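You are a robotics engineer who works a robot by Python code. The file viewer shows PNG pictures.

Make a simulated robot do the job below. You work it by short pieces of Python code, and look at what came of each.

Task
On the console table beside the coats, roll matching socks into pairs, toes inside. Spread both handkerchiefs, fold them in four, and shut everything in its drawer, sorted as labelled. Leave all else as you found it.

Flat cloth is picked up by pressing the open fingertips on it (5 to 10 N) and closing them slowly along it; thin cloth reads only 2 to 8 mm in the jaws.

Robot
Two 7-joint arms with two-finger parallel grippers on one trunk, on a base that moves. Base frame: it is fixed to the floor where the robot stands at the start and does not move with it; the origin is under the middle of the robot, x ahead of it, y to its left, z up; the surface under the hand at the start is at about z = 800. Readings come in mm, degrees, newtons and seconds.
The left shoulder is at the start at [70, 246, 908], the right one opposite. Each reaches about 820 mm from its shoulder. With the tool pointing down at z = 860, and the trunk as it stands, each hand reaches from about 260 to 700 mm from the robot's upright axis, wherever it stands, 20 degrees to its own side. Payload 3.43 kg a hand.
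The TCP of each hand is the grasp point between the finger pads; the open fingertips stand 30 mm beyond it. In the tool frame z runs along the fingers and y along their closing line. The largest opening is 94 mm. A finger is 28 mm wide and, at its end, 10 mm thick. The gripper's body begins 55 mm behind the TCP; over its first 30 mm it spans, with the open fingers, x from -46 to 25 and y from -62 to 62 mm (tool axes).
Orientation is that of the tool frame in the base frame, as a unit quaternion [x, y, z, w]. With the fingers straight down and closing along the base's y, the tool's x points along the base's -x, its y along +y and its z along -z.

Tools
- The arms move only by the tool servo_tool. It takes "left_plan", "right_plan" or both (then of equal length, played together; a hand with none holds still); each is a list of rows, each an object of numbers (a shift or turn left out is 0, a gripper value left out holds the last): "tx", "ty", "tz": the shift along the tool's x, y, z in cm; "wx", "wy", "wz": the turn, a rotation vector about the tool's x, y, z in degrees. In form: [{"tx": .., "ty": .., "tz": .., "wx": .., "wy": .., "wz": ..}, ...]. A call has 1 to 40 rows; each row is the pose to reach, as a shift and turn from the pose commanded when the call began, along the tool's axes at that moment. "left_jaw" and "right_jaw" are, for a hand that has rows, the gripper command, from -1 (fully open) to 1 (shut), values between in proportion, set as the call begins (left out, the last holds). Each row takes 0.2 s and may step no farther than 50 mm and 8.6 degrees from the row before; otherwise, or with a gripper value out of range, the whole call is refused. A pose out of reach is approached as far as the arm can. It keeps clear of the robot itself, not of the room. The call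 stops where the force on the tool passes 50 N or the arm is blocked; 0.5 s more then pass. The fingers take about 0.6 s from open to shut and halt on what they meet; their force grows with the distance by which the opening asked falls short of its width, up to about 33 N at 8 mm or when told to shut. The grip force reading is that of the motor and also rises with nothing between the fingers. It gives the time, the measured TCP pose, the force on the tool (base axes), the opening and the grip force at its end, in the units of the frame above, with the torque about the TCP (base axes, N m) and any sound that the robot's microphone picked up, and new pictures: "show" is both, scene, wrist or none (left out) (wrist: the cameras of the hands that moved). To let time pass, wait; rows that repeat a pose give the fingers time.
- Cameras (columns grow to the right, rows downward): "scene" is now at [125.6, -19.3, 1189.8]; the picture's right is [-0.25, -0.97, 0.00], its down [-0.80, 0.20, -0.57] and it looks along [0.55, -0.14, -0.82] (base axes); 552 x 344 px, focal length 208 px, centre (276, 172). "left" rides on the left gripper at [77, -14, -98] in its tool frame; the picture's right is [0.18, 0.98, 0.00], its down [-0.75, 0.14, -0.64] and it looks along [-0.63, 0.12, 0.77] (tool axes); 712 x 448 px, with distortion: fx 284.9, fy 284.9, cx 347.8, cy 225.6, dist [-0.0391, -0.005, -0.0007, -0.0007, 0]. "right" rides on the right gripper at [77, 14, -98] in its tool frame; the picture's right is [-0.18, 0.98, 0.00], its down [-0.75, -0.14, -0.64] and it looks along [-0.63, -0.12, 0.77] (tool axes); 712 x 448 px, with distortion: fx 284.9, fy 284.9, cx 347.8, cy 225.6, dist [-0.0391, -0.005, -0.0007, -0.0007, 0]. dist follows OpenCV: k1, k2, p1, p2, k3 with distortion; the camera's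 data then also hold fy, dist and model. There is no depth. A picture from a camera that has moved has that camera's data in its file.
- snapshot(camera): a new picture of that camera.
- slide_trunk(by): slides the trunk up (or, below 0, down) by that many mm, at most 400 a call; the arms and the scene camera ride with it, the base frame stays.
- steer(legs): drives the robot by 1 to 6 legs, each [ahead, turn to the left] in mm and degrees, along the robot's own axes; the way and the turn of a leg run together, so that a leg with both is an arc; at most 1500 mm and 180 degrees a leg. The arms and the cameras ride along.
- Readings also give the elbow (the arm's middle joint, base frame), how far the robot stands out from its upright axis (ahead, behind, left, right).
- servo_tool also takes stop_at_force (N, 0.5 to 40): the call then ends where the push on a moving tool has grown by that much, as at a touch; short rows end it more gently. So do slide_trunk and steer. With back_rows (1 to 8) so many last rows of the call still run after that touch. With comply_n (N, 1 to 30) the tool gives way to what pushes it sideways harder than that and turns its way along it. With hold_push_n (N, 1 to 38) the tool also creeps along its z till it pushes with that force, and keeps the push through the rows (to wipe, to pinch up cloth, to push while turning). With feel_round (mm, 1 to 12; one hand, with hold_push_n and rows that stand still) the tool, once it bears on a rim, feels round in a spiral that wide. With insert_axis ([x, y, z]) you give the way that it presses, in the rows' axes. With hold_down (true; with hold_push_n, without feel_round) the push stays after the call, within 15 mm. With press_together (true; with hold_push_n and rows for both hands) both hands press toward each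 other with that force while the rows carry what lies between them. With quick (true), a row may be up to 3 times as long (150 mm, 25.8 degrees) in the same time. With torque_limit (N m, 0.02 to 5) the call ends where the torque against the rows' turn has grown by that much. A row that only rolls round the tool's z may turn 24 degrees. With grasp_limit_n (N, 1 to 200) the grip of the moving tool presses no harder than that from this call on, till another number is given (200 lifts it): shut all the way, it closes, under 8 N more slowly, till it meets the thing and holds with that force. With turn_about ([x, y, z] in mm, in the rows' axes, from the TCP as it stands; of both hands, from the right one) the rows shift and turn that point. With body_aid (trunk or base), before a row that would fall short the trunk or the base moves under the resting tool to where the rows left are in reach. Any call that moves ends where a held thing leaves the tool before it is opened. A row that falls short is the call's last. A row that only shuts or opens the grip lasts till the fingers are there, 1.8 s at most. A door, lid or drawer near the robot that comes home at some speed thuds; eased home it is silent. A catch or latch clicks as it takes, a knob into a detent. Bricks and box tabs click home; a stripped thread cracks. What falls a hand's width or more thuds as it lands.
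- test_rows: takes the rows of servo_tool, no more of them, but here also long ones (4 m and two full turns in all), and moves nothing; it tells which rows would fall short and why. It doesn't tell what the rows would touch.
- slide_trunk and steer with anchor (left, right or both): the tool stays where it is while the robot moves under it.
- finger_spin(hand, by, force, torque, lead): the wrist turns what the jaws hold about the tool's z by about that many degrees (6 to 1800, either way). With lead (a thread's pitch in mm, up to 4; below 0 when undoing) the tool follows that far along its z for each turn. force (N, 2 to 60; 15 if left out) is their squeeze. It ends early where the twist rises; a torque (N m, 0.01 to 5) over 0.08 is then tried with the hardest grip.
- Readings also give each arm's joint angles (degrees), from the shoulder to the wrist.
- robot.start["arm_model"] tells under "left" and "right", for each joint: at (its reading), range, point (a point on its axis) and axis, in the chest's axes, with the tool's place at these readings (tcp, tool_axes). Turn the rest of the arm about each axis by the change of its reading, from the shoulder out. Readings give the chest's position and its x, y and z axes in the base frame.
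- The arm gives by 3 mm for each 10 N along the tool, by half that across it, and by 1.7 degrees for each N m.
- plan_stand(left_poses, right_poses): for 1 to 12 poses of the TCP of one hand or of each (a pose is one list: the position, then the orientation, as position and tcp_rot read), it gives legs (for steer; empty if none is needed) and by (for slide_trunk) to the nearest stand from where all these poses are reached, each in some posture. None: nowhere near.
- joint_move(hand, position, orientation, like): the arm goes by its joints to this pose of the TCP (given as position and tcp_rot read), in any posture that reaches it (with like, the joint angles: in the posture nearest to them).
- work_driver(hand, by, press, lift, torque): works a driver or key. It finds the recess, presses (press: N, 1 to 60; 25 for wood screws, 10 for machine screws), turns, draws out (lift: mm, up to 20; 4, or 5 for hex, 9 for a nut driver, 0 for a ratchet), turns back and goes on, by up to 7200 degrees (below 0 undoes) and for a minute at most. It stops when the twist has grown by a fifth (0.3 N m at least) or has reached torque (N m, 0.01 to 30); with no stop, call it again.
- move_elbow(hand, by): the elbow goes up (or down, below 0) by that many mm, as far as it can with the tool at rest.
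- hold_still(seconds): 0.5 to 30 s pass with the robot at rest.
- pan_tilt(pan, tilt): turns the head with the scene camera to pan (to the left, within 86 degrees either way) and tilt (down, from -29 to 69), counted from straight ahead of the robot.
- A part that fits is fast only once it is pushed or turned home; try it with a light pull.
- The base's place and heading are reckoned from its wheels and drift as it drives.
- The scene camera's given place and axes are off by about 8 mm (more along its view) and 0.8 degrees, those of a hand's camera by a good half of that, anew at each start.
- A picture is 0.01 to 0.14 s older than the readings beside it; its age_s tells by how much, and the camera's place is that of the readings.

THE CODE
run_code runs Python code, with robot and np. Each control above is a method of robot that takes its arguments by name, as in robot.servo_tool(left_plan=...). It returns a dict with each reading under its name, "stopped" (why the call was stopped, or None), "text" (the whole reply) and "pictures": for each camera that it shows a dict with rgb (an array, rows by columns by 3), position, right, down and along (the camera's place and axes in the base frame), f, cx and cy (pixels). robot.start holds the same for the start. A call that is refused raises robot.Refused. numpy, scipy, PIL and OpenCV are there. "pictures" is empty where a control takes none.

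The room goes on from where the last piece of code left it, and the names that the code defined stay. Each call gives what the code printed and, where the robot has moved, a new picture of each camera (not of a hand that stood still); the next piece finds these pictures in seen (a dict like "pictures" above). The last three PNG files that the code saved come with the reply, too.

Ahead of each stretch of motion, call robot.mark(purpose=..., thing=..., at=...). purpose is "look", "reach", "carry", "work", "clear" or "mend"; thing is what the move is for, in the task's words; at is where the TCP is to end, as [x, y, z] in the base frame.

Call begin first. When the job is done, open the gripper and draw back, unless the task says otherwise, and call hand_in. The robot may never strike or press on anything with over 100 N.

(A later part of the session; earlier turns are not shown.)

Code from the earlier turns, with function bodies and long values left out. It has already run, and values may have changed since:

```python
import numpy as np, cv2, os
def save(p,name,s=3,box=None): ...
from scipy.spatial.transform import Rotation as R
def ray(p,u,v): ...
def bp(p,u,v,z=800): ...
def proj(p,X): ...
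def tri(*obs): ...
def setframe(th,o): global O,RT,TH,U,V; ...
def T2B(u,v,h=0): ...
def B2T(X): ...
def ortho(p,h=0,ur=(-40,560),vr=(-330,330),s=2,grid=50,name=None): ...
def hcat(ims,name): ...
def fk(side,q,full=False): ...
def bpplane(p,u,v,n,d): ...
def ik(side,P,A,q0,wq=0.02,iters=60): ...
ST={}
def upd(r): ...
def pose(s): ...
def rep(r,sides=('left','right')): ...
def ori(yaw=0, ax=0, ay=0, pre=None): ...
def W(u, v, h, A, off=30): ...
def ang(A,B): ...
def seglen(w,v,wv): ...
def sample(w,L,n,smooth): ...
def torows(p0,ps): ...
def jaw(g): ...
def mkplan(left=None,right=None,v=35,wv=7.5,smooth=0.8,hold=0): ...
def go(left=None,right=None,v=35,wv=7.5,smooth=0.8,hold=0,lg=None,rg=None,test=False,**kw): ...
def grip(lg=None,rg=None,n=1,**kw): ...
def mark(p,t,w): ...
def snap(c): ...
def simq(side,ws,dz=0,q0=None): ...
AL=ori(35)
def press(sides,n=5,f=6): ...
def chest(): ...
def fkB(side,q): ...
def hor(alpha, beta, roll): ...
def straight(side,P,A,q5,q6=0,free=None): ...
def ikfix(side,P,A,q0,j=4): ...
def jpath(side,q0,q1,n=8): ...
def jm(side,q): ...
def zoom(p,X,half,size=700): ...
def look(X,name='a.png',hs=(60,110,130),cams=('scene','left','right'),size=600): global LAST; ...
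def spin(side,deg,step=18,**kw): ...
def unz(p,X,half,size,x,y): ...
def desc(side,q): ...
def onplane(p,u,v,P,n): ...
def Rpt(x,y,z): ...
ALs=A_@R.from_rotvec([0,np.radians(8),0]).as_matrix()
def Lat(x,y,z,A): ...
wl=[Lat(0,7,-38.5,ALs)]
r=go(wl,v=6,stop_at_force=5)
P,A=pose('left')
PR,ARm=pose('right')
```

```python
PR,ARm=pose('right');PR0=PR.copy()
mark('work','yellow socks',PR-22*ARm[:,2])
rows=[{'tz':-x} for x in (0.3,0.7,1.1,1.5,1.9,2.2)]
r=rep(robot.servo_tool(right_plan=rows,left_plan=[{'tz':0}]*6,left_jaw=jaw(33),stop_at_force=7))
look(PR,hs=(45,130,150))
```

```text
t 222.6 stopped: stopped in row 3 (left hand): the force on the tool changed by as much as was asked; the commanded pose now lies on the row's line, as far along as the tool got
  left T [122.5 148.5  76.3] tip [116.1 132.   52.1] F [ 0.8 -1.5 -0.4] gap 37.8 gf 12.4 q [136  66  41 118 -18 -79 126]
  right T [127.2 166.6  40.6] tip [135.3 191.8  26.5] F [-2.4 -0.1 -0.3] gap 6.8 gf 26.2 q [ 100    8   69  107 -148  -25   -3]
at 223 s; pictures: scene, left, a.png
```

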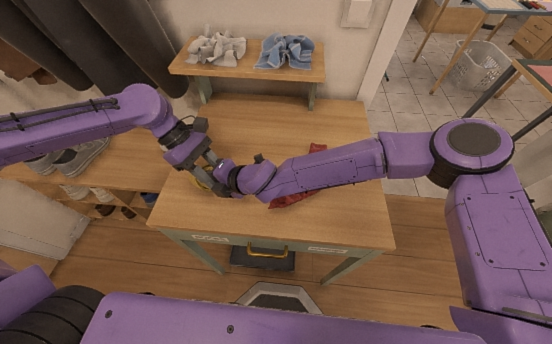

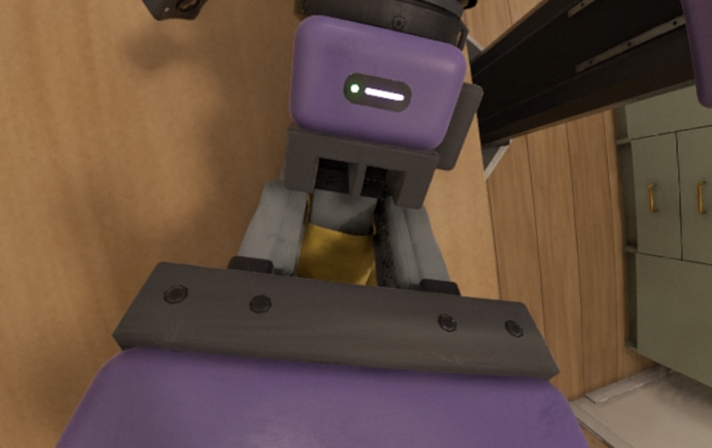

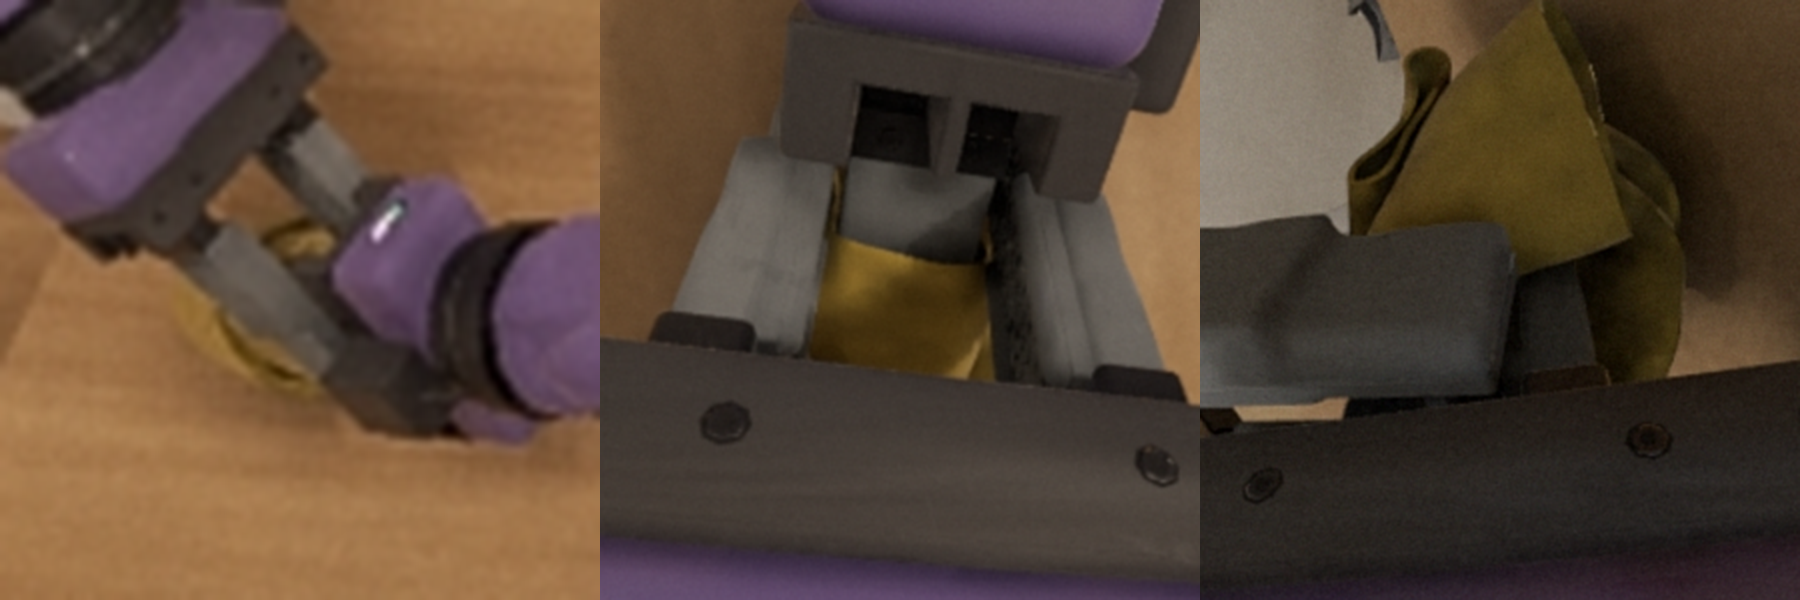

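```python
r=grip(lg=40,n=1)
rows=[{'tz':-x} for x in (0.3,0.7,1.1,1.4)]
r=rep(robot.servo_tool(right_plan=rows,stop_at_force=7))
look(PR,hs=(45,130,150))
```

```text
t 223.5 stopped: None
  left T [122.9 147.8  76. ] tip [116.5 131.3  51.8] F [ 0.2 -0.6 -0.7] gap 39.8 gf 0.6 q [136  65  41 118 -18 -79 126]
t 225.1 stopped: None
  left T [122.8 147.8  76.1] tip [116.4 131.3  51.9] F [ 0.1 -1.4 -0.2] gap 40.0 gf 0.2 q [136  65  41 118 -18 -79 126]
  right T [123.7 155.   47.3] tip [131.7 180.3  33.2] F [-2.  -0.1  0. ] gap 6.8 gf 26.0 q [ 101   10   69  110 -147  -26   -3]
at 225 s; pictures: scene, right, a.png
```

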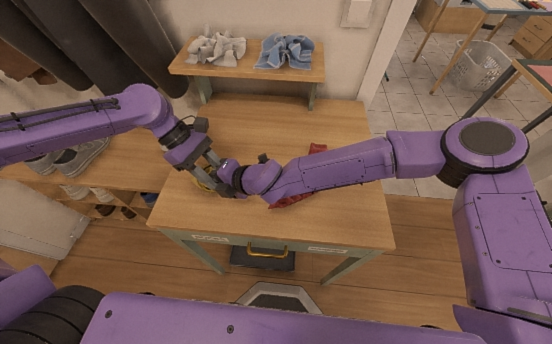

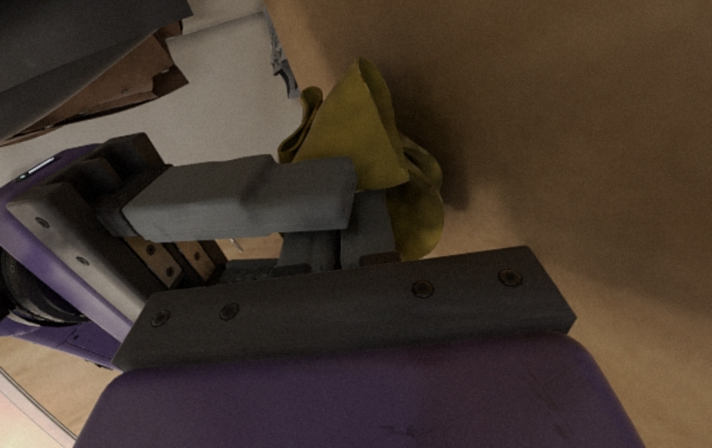

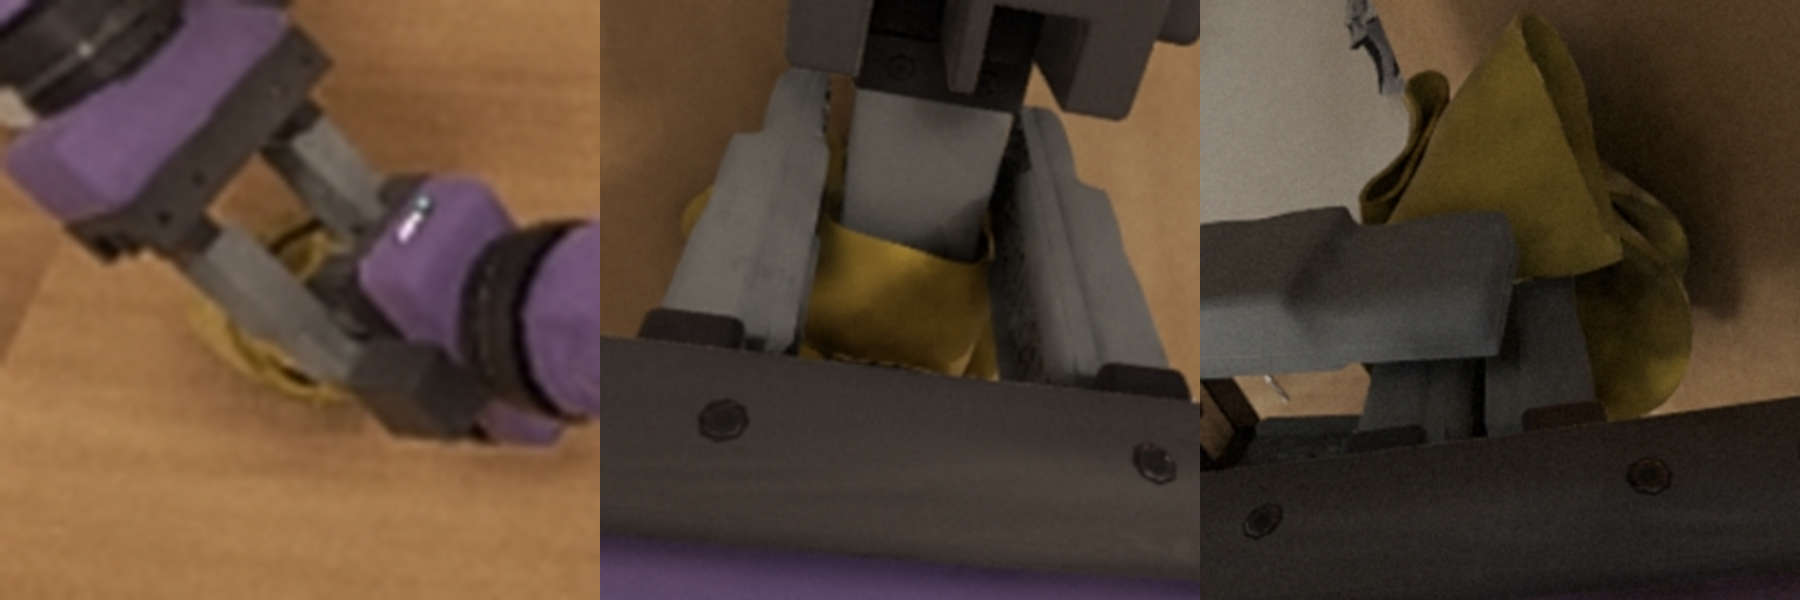

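```python
r=grip(lg=35,n=1)
rows=[{'tz':-x} for x in (0.3,0.7,1.1,1.4)]
r=rep(robot.servo_tool(right_plan=rows,stop_at_force=7))
look(PR,hs=(45,130,150))
```

```text
t 225.8 stopped: None
  left T [122.7 147.7  76. ] tip [116.3 131.3  51.8] F [-0.7 -2.8  0.4] gap 38.2 gf 13.0 q [136  65  41 118 -18 -79 126]
t 227.5 stopped: stopped in row 4 (right hand): the force on the tool changed by as much as was asked; the commanded pose now lies on the row's line, as far along as the tool got
  left T [122.1 146.7  76.7] tip [115.7 130.1  52.6] F [ 0.5 -1.5 -0.4] gap 38.2 gf 12.2 q [136  65  41 118 -18 -79 126]
  right T [123.2 153.7  47.9] tip [131.2 178.9  33.8] F [-1.9 -0.2 -0.8] gap 6.8 gf 25.3 q [ 101   11   69  110 -147  -26   -3]
at 227 s; pictures: scene, a.png
```

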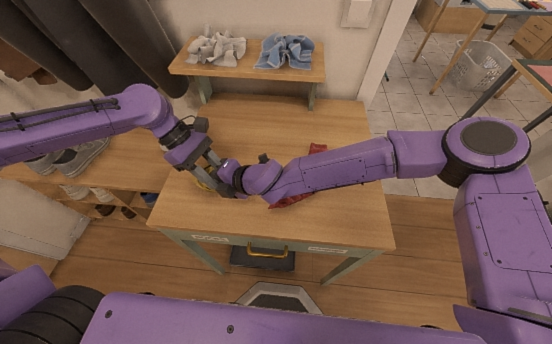

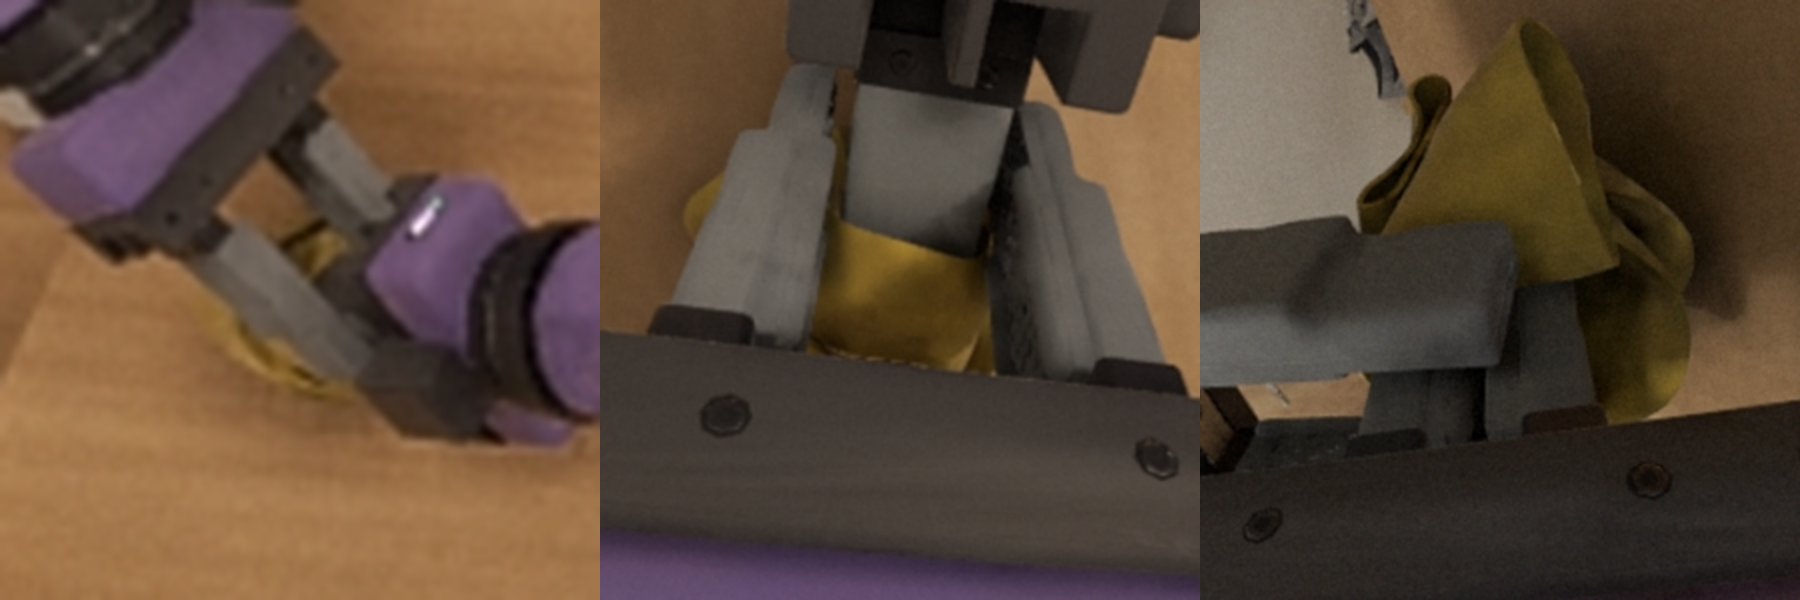

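```python
r=grip(lg=40,n=1)
rows=[{'tz':-x} for x in (0.3,0.7,1.1,1.4)]
r=rep(robot.servo_tool(right_plan=rows,stop_at_force=7))
look(PR,hs=(45,130,150))
```

```text
t 228.3 stopped: None
  left T [122.3 147.   76.4] tip [115.9 130.3  52.3] F [ 0.4 -0.9 -0.8] gap 40.0 gf 0.3 q [136  65  41 118 -18 -79 126]
t 229.7 stopped: None
  left T [122.3 146.6  76.6] tip [115.9 130.   52.5] F [ 0.1 -2.8  0.6] gap 40.0 gf 0.9 q [136  65  41 118 -18 -79 126]
  right T [119.4 142.5  54.2] tip [127.4 167.7  40.1] F [-0.9  1.7 -0.3] gap 6.8 gf 25.9 q [ 102   13   69  113 -147  -26   -3]
at 230 s; pictures: scene, right, a.png
```

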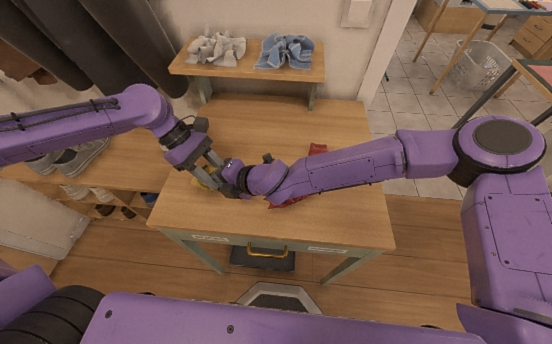

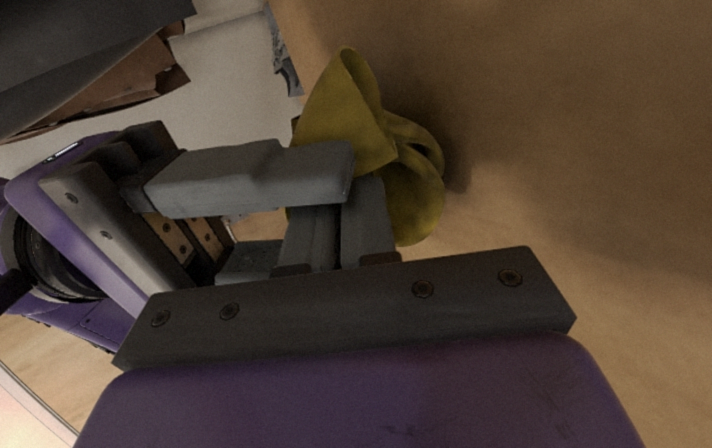

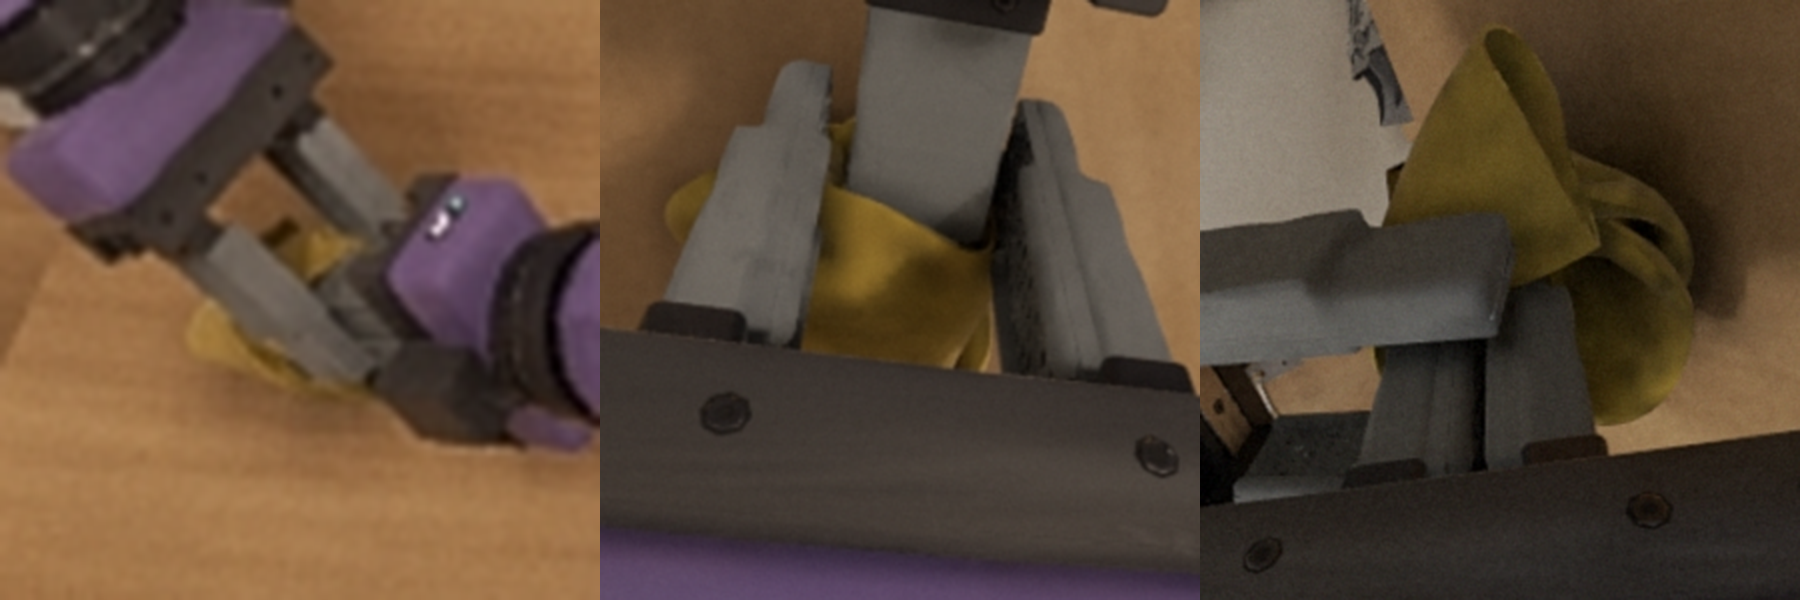

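```python
PR,ARm=pose('right');mark('clear','yellow socks',PR-60*ARm[:,2])
r=grip(rg=13,n=1)
rows=[{'tz':-x} for x in (0.3,0.7,1.1,1.5,1.9,2.3,2.7)]
r=rep(robot.servo_tool(right_plan=rows,stop_at_force=7))
look(PR+10*ARm[:,2],hs=(45,130,150))
```

```text
t 230.6 stopped: None
  right T [119.6 141.7  54.8] tip [127.6 166.9  40.7] F [-2.2  0.9 -1.5] gap 12.8 gf 0.1 q [ 102   13   69  113 -147  -26   -3]
t 232.7 stopped: None
  left T [122.4 146.8  76.6] tip [115.9 130.2  52.5] F [ 0.3 -0.8 -0.6] gap 40.0 gf 0.4 q [136  65  41 118 -18 -79 126]
  right T [112.  119.   67.2] tip [120.1 144.3  53.1] F [-1.9  0.  -0.7] gap 13.0 gf 0.0 q [ 105   18   69  118 -146  -26   -3]
at 233 s; pictures: scene, right, a.png
```

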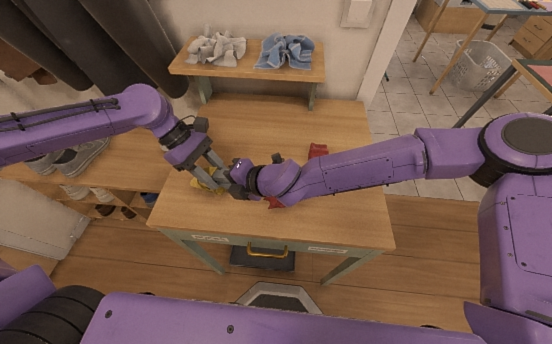

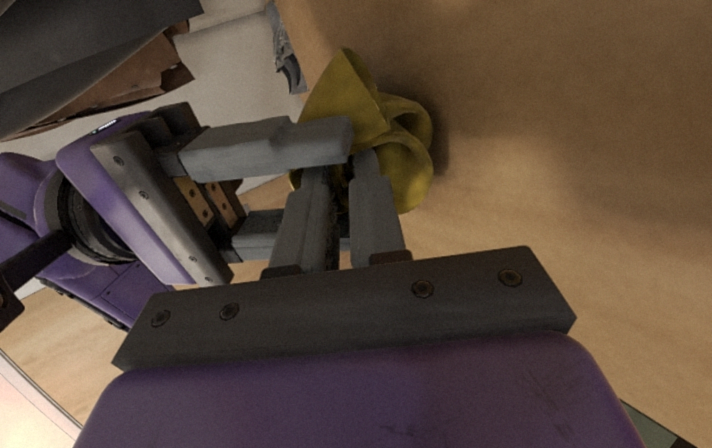

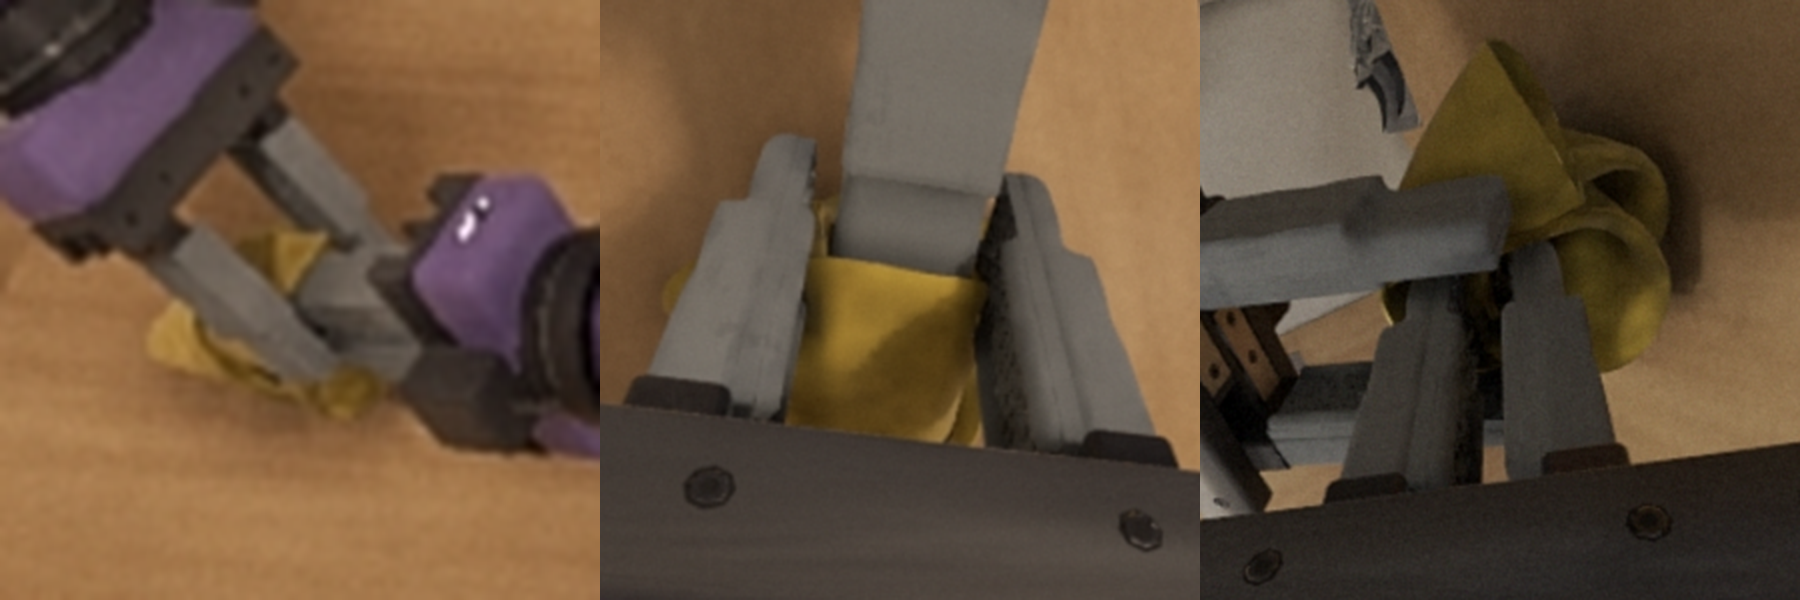

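```python
PR,ARm=pose('right');mark('clear','yellow socks',PR-80*ARm[:,2])
r=go(right=[(PR-70*ARm[:,2],ARm)],v=22)
P,A=pose('left')
r=go([(P-14*ARm[:,2]-25*A[:,2],A),W(135,170,100,ori(65,0,15))],lg=62,v=22)
look(T2B(135,185,20),hs=(35,100,100))
```

```text
t 234.3 stopped: None
  right T [ 93.3  60.2 100.3] tip [101.3  85.4  86.2] F [-2.  -0.4 -1.1] gap 13.0 gf 0.1 q [ 114   30   66  130 -142  -24   -5]
t 236.2 stopped: None
  left T [137.6 177.1 129.3] tip [134.3 170.1 100.3] F [ 0.4 -0.2  0. ] gap 61.7 gf 0.0 q [148  58  42 116 -22 -93 135]
at 236 s; pictures: scene, right, left, a.png
```

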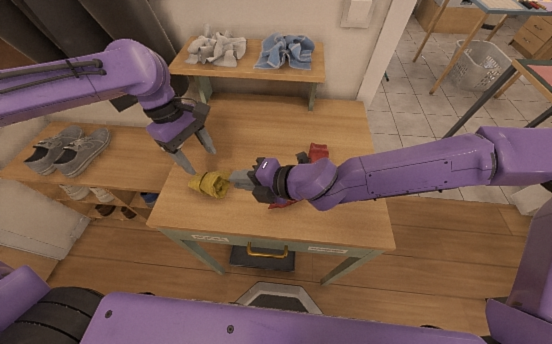

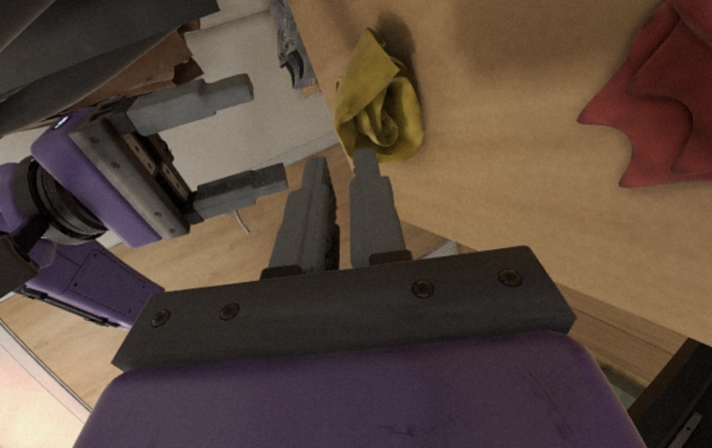

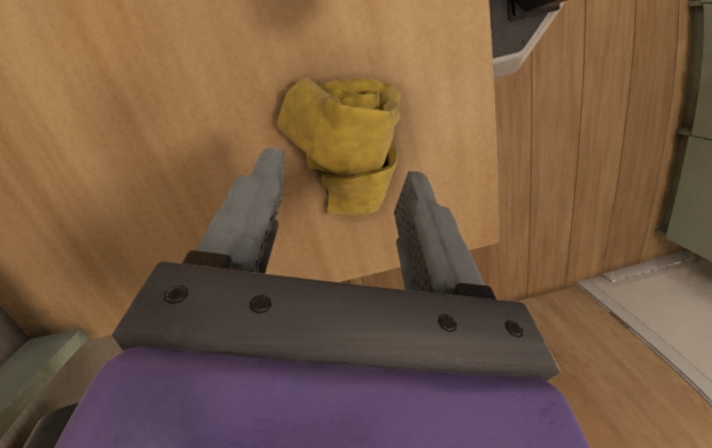

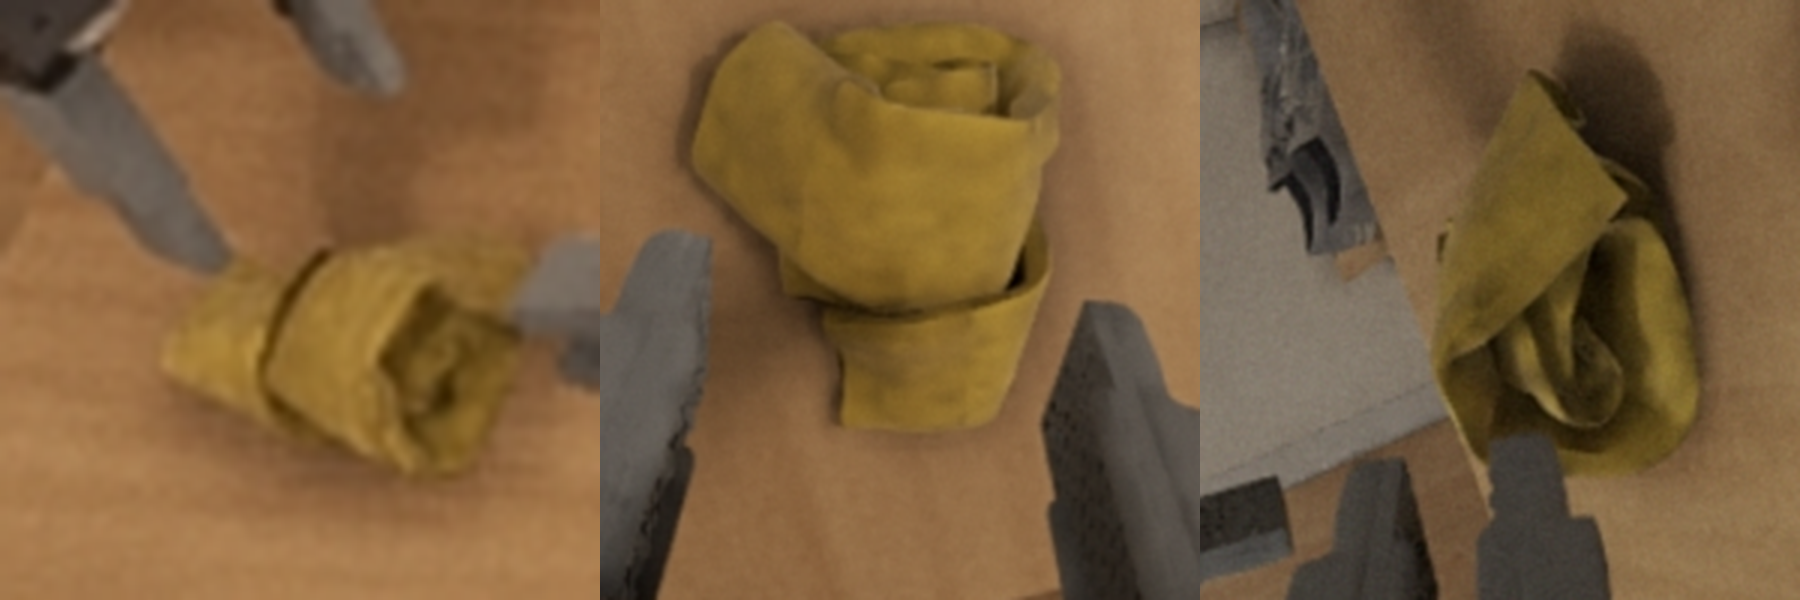

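```python
Lp,Rp=LAST['left'],LAST['right']
hcat([ortho(Lp,h=22,ur=(50,230),vr=(90,270),s=4,grid=20)[0],zoom(Rp,T2B(125,160,20),75,720)],'a.png')
```

```text
at 236 s; pictures: a.png
```

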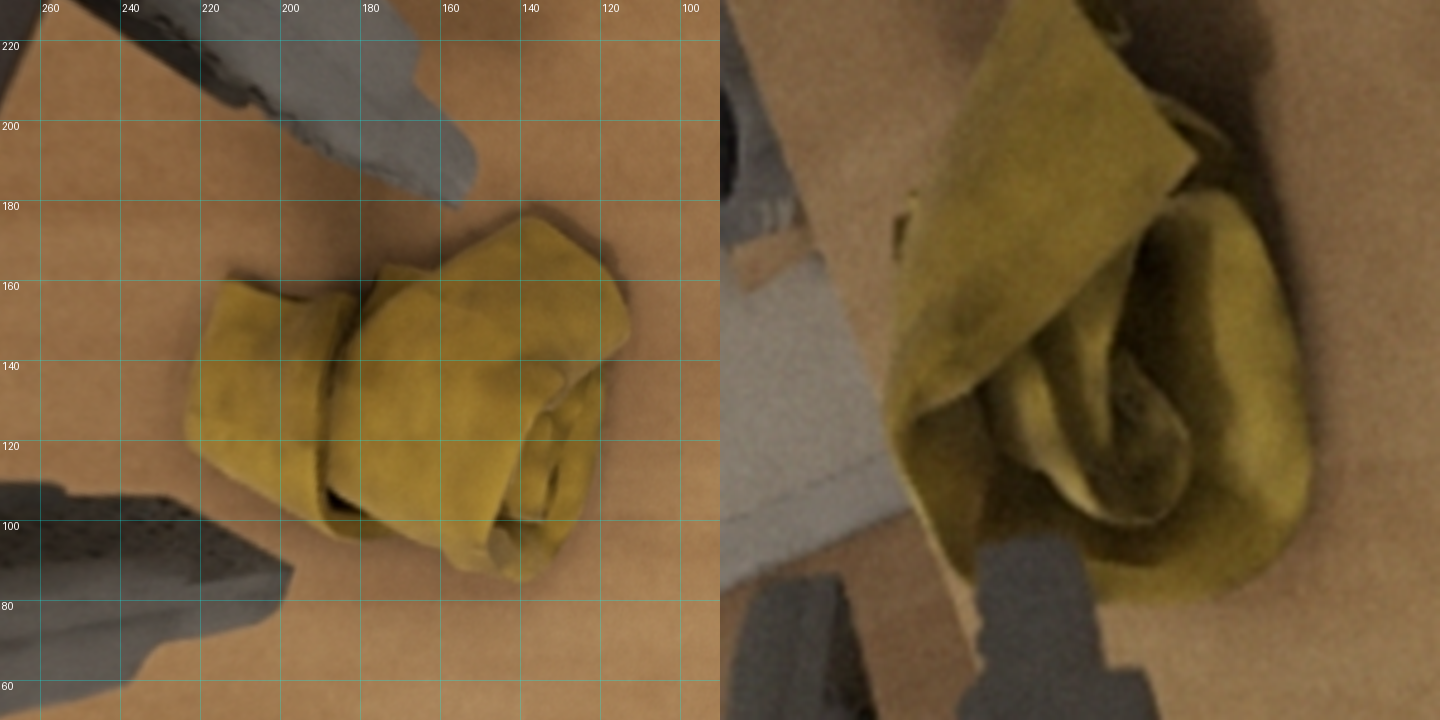

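```python
def stroke(rdeg,th,kind):
    # rolling heading rdeg; th<0: hand behind the roll. kind: 'cf' camera in front, 'cr' camera at the rear (jaws along the axis); 'yp','yn': jaws along the way
    r=np.radians(rdeg);f=np.array([np.cos(r),np.sin(r),0]);a=np.array([-np.sin(r),np.cos(r),0]);z=np.array([0,0,-1.])
    x={'cf':f,'cr':-f,'yp':a,'yn':-a}[kind];A=np.stack([x,np.cross(z,x),z],1)
    return RT@R.from_rotvec(a*np.radians(th)).as_matrix()@A
def feas(side,w,dz,seeds):
    C,CA=chest();C=C+[0,0,dz];best=None
    for q0 in seeds:
        q,e,ea=ik(side,CA.T@(w[0]-C),CA.T@w[1],q0,iters=80)
        if e<1.5 and ea<1:
            pts=fk(side,q,True)[2]
            if q[1]>-12 and abs(q[5])<145:return q
    return None
seeds={'left':[[130,40,50,110,-20,-90,q7] for q7 in (-100,0,100)]+[[150,5,20,90,0,-80,q7] for q7 in (-100,0,100)],'right':[[120,30,60,100,-30,-90,q7] for q7 in (-100,0,100)]+[[150,5,20,90,0,-80,q7] for q7 in (-100,0,100)]}
for side,pt in (('left',(150,0)),('right',(150,-80))):
  for dz in (0,100):
    for rd in (30,0,-30,-60,-90,90,120):
        s=''
        for th in (-60,-45,45,60,70):
            q=feas(side,W(*pt,15,stroke(rd,th,'cr'),25),dz,seeds[side]);s+=' %d:%s'%(th,'--' if q is None else '%d/%d'%(q[1],q[5]))
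        print(side,dz,rd,s)
```

```text
left 0 30  -60:-7/-115 -45:-- 45:9/-93 60:8/-110 70:7/-123
left 0 0  -60:-7/81 -45:4/-64 45:-2/-117 60:-- 70:--
left 0 -30  -60:-- -45:-- 45:-2/-141 60:-- 70:--
left 0 -60  -60:50/16 -45:27/7 45:-- 60:-- 70:--
left 0 -90  -60:54/-32 -45:44/-31 45:-10/-126 60:-- 70:--
left 0 90  -60:-- -45:-6/-138 45:29/-30 60:40/-34 70:45/-41
left 0 120  -60:-- -45:-9/-140 45:58/-36 60:66/-19 70:71/-12
left 100 30  -60:-4/-132 -45:-- 45:8/-85 60:6/-105 70:4/-121
left 100 0  -60:2/108 -45:12/-89 45:-4/-108 60:-10/-144 70:--
left 100 -30  -60:26/76 -45:-1/51 45:-5/-131 60:-- 70:--
left 100 -60  -60:55/18 -45:25/21 45:-9/-135 60:-- 70:--
left 100 -90  -60:52/-28 -45:42/-22 45:-7/-135 60:-- 70:--
left 100 90  -60:-- -45:-10/-127 45:31/-21 60:26/42 70:34/48
left 100 120  -60:-- -45:-11/-130 45:53/-28 60:63/-16 70:64/-7
right 0 30  -60:-- -45:37/-59 45:-10/-136 60:-- 70:--
right 0 0  -60:13/-110 -45:7/-72 45:-2/-119 60:-- 70:--
right 0 -30  -60:1/-144 -45:-9/-80 45:10/-93 60:8/-110 70:6/-123
right 0 -60  -60:-- -45:0/-138 45:23/-63 60:26/-72 70:26/-80
right 0 -90  -60:-- -45:-8/-141 45:31/-29 60:42/-32 70:47/-37
right 0 90  -60:55/-32 -45:45/-33 45:-- 60:-- 70:--
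right 0 120  -60:39/-72 -45:36/-66 45:-10/-108 60:-- 70:--
right 100 30  -60:13/78 -45:38/-66 45:-7/-135 60:-- 70:--
right 100 0  -60:21/-121 -45:11/-91 45:-4/-110 60:-- 70:--
right 100 -30  -60:-5/-133 -45:-- 45:8/-85 60:5/-106 70:3/-122
right 100 -60  -60:-- -45:-5/-127 45:22/-55 60:24/-68 70:23/-79
right 100 -90  -60:-- -45:-11/-131 45:9/35 60:23/42 70:32/47
right 100 90  -60:51/-29 -45:42/-24 45:-9/-138 60:-- 70:--
right 100 120  -60:35/-69 -45:34/-59 45:-2/-137 60:-- 70:--
at 236 s; pictures: none, as the robot has not moved
```

```python
wr=[(T2B(105,-80,140),hor(78,22,60)),(T2B(150,-245,150),hor(85,10,0))]
wl=[W(130,110,95,ori(55,0,8)),W(103,-24,40,AL)]
simq('right',wr)
r=go(wl,wr,test=True)
if 'every row' in r['text']:
    mark('reach','red socks',wl[-1]);r=go(wl,wr,lg=42,v=35)
    Lp=snap('left');hcat([zoom(Lp,T2B(105,-25,10),120,720),ortho(Lp,h=9,ur=(40,220),vr=(-130,50),s=4,grid=20)[0]],'a.png')
```

```text
right [ 143   55   35  138 -161   14  -46] err 0 0 elbow [ -87.1 -520.1  341.3] wrist [  68.4 -252.3  211.2]
right [ 161   48   -5  118 -161   74 -151] err 0 0 elbow [-123.1 -507.1  385.8] wrist [ 133.7 -431.4  183. ]
15 rows: every row is in reach
t 239.8 stopped: None
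  left T [102.7 -24.4  70.2] tip [102.8 -24.4  40.2] F [0.3 0.3 0.2] gap 41.8 gf 0.0 q [134  19  59 115 -34 -75 132]
  right T [ 150.  -245.3  150.1] tip [ 152.6 -215.9  144.9] F [-1.6 -0.8 -0.4] gap 13.0 gf 0.1 q [ 162   51   -4  118 -164   72 -147]
at 240 s; pictures: scene, right, left, a.png
```

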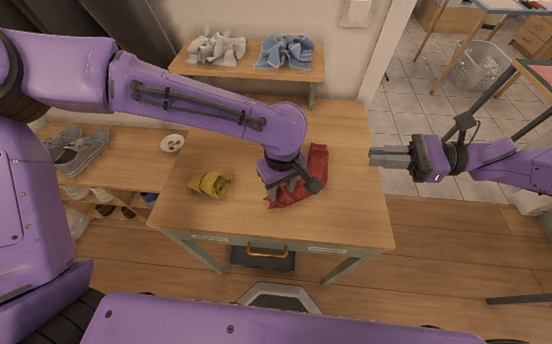

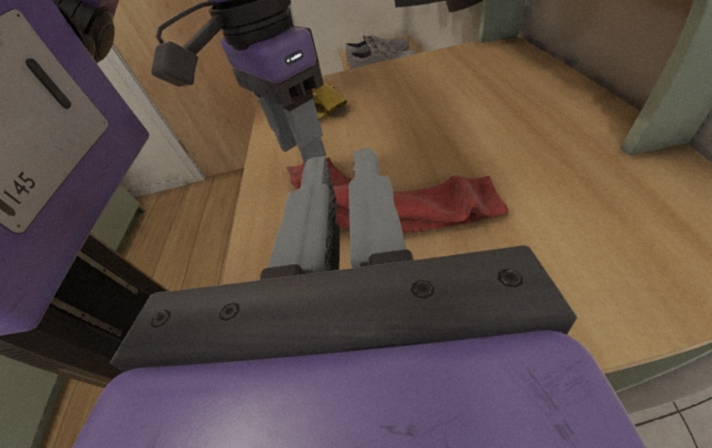

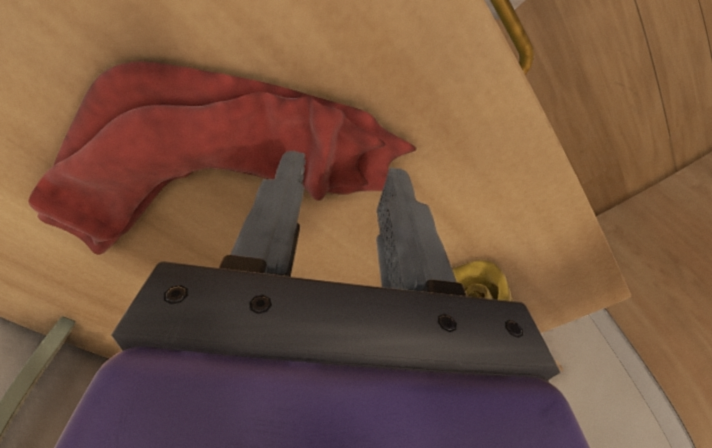

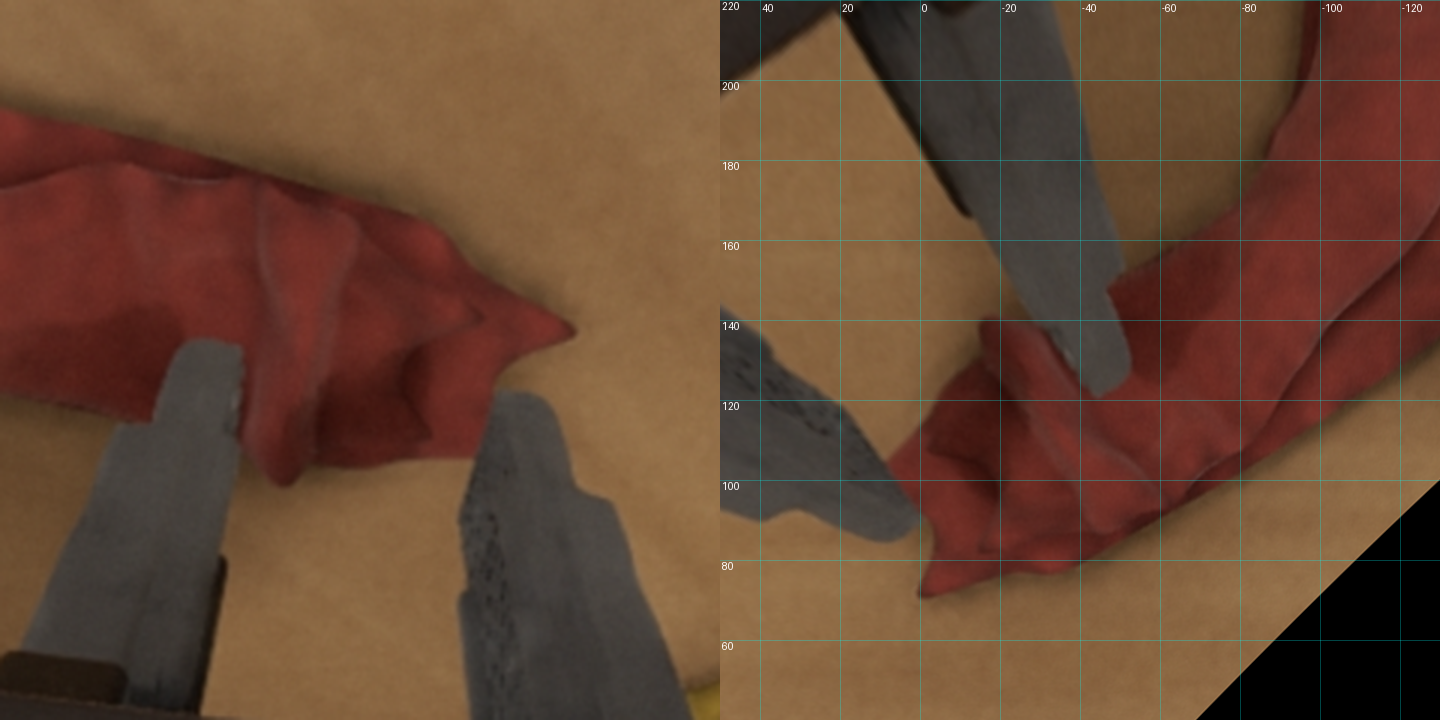

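```python
A=ori(35,2);w=W(103.5,-26,12,A);mark('reach','red socks',w)
r=go([w],v=15,lg=44)
r=press(('left',),5,8)
sh=[0.2,0.6,1.0,1.4,1.6,1.6]
mark('work','red socks',w)
r=rep(robot.servo_tool(left_plan=[{'ty':-x} for x in sh],left_jaw=1,hold_push_n=8,grasp_limit_n=15),('left',))
look(pose('left')[0]+[0,0,-25],hs=(40,100,60))
```

```text
t 241.5 stopped: None
  left T [102.9 -25.3  42. ] tip [103.4 -26.1  12. ] F [0.6 0.5 0.3] gap 43.7 gf 0.0 q [131  18  57 117 -41 -69 134]
t 242.9 stopped: None
  left T [102.9 -25.5  36.3] tip [103.4 -26.3   6.3] F [0.1 0.8 9.4] gap 43.6 gf 0.0 q [130  18  56 117 -42 -68 133]
t 245.4 stopped: None
  left T [112.4 -39.1  36.4] tip [112.9 -40.1   6.4] F [ 0.6 -0.2  7.3] gap 6.3 gf 13.6 q [129  16  57 113 -41 -68 132]
at 246 s; pictures: scene, left, a.png
```

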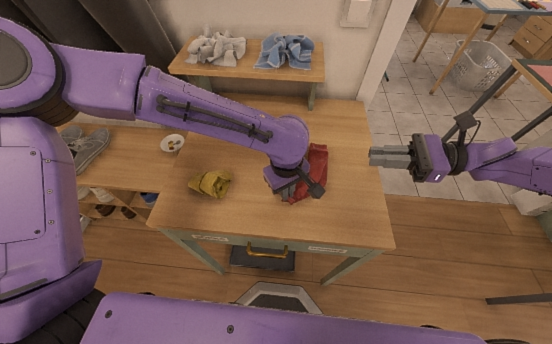

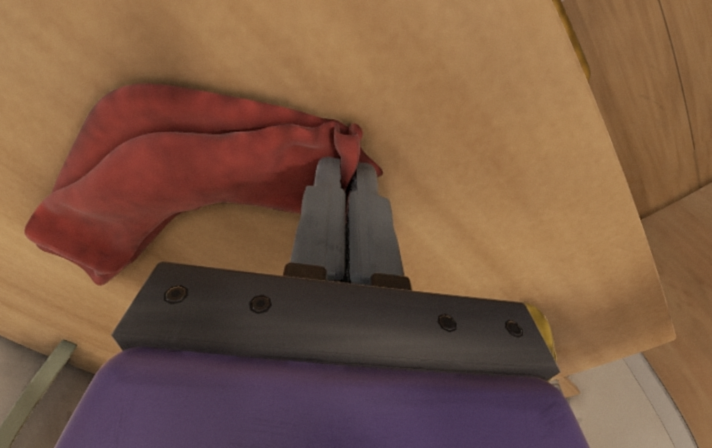

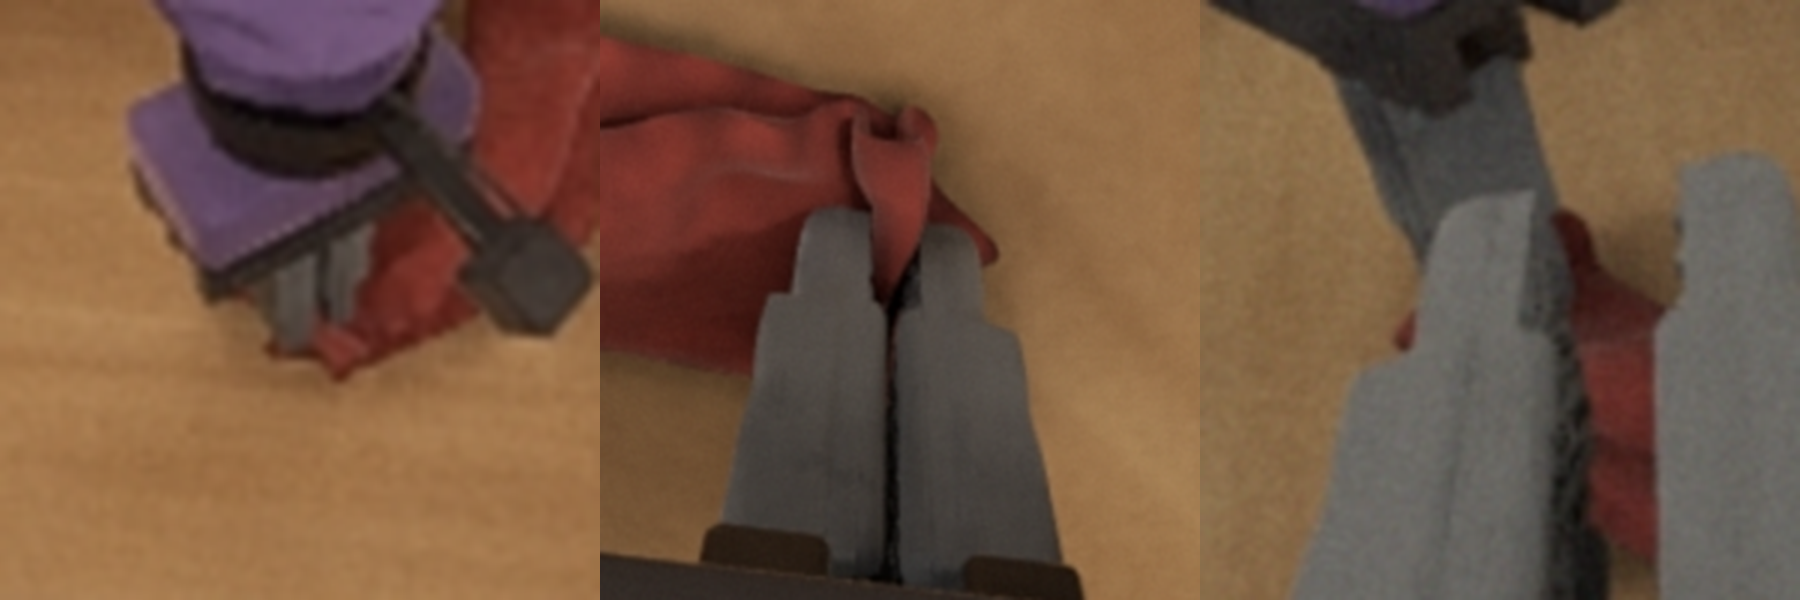

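```python
wl=[W(130,-50,70,ori(35)),W(190,-60,190,ori(20)),W(235,-40,268,ori(-25)),W(280,-15,272,ori(-75))]
simq('left',wl+[W(200,0,110,ori(-75)),W(120,10,14,ori(-75))])
r=go(wl,test=True)
if 'every row' in r['text']:
    mark('carry','red socks',wl[-1]);r=go(wl,v=28,wv=7,hold=2)
    look(pose('left')[0]+[0,0,-150],hs=(65,130,170))
```

```text
left [133  14  61 105 -28 -81 130] err 0 0 elbow [ 11.2 245.7 396. ] wrist [130. -50. 290.]
left [ 133   10   68   80  -12 -106  115] err 0 0 elbow [  8.7 222.7 402.9] wrist [189.9 -59.9 410. ]
left [ 128    6   80   57   -6 -133   77] err 0 0 elbow [ 24.2 200.4 385.1] wrist [234.9 -39.9 487.9]
left [ 118    2   94   42  -12 -150   32] err 0 0 elbow [ 45.6 179.2 349.9] wrist [279.9 -14.9 491.9]
left [  99   25   98   94  -36 -126   40] err 0 0 elbow [ 60.8 297.7 260.7] wrist [199.8   0.  330.1]
left [  89   34   95  116  -50 -116   46] err 0 0 elbow [ 48.  337.  208.1] wrist [119.9  10.  234.1]
20 rows: every row is in reach
t 250.6 stopped: None
  left T [279.7 -15.3 298.5] tip [279.7 -15.2 268.5] F [ 0.1 -0.5 -0.7] gap 5.4 gf 15.5 q [ 121    3   87   44  -10 -144   27]
    left off by 3.5 mm 0.4 deg
at 252 s; pictures: scene, left, a.png
```

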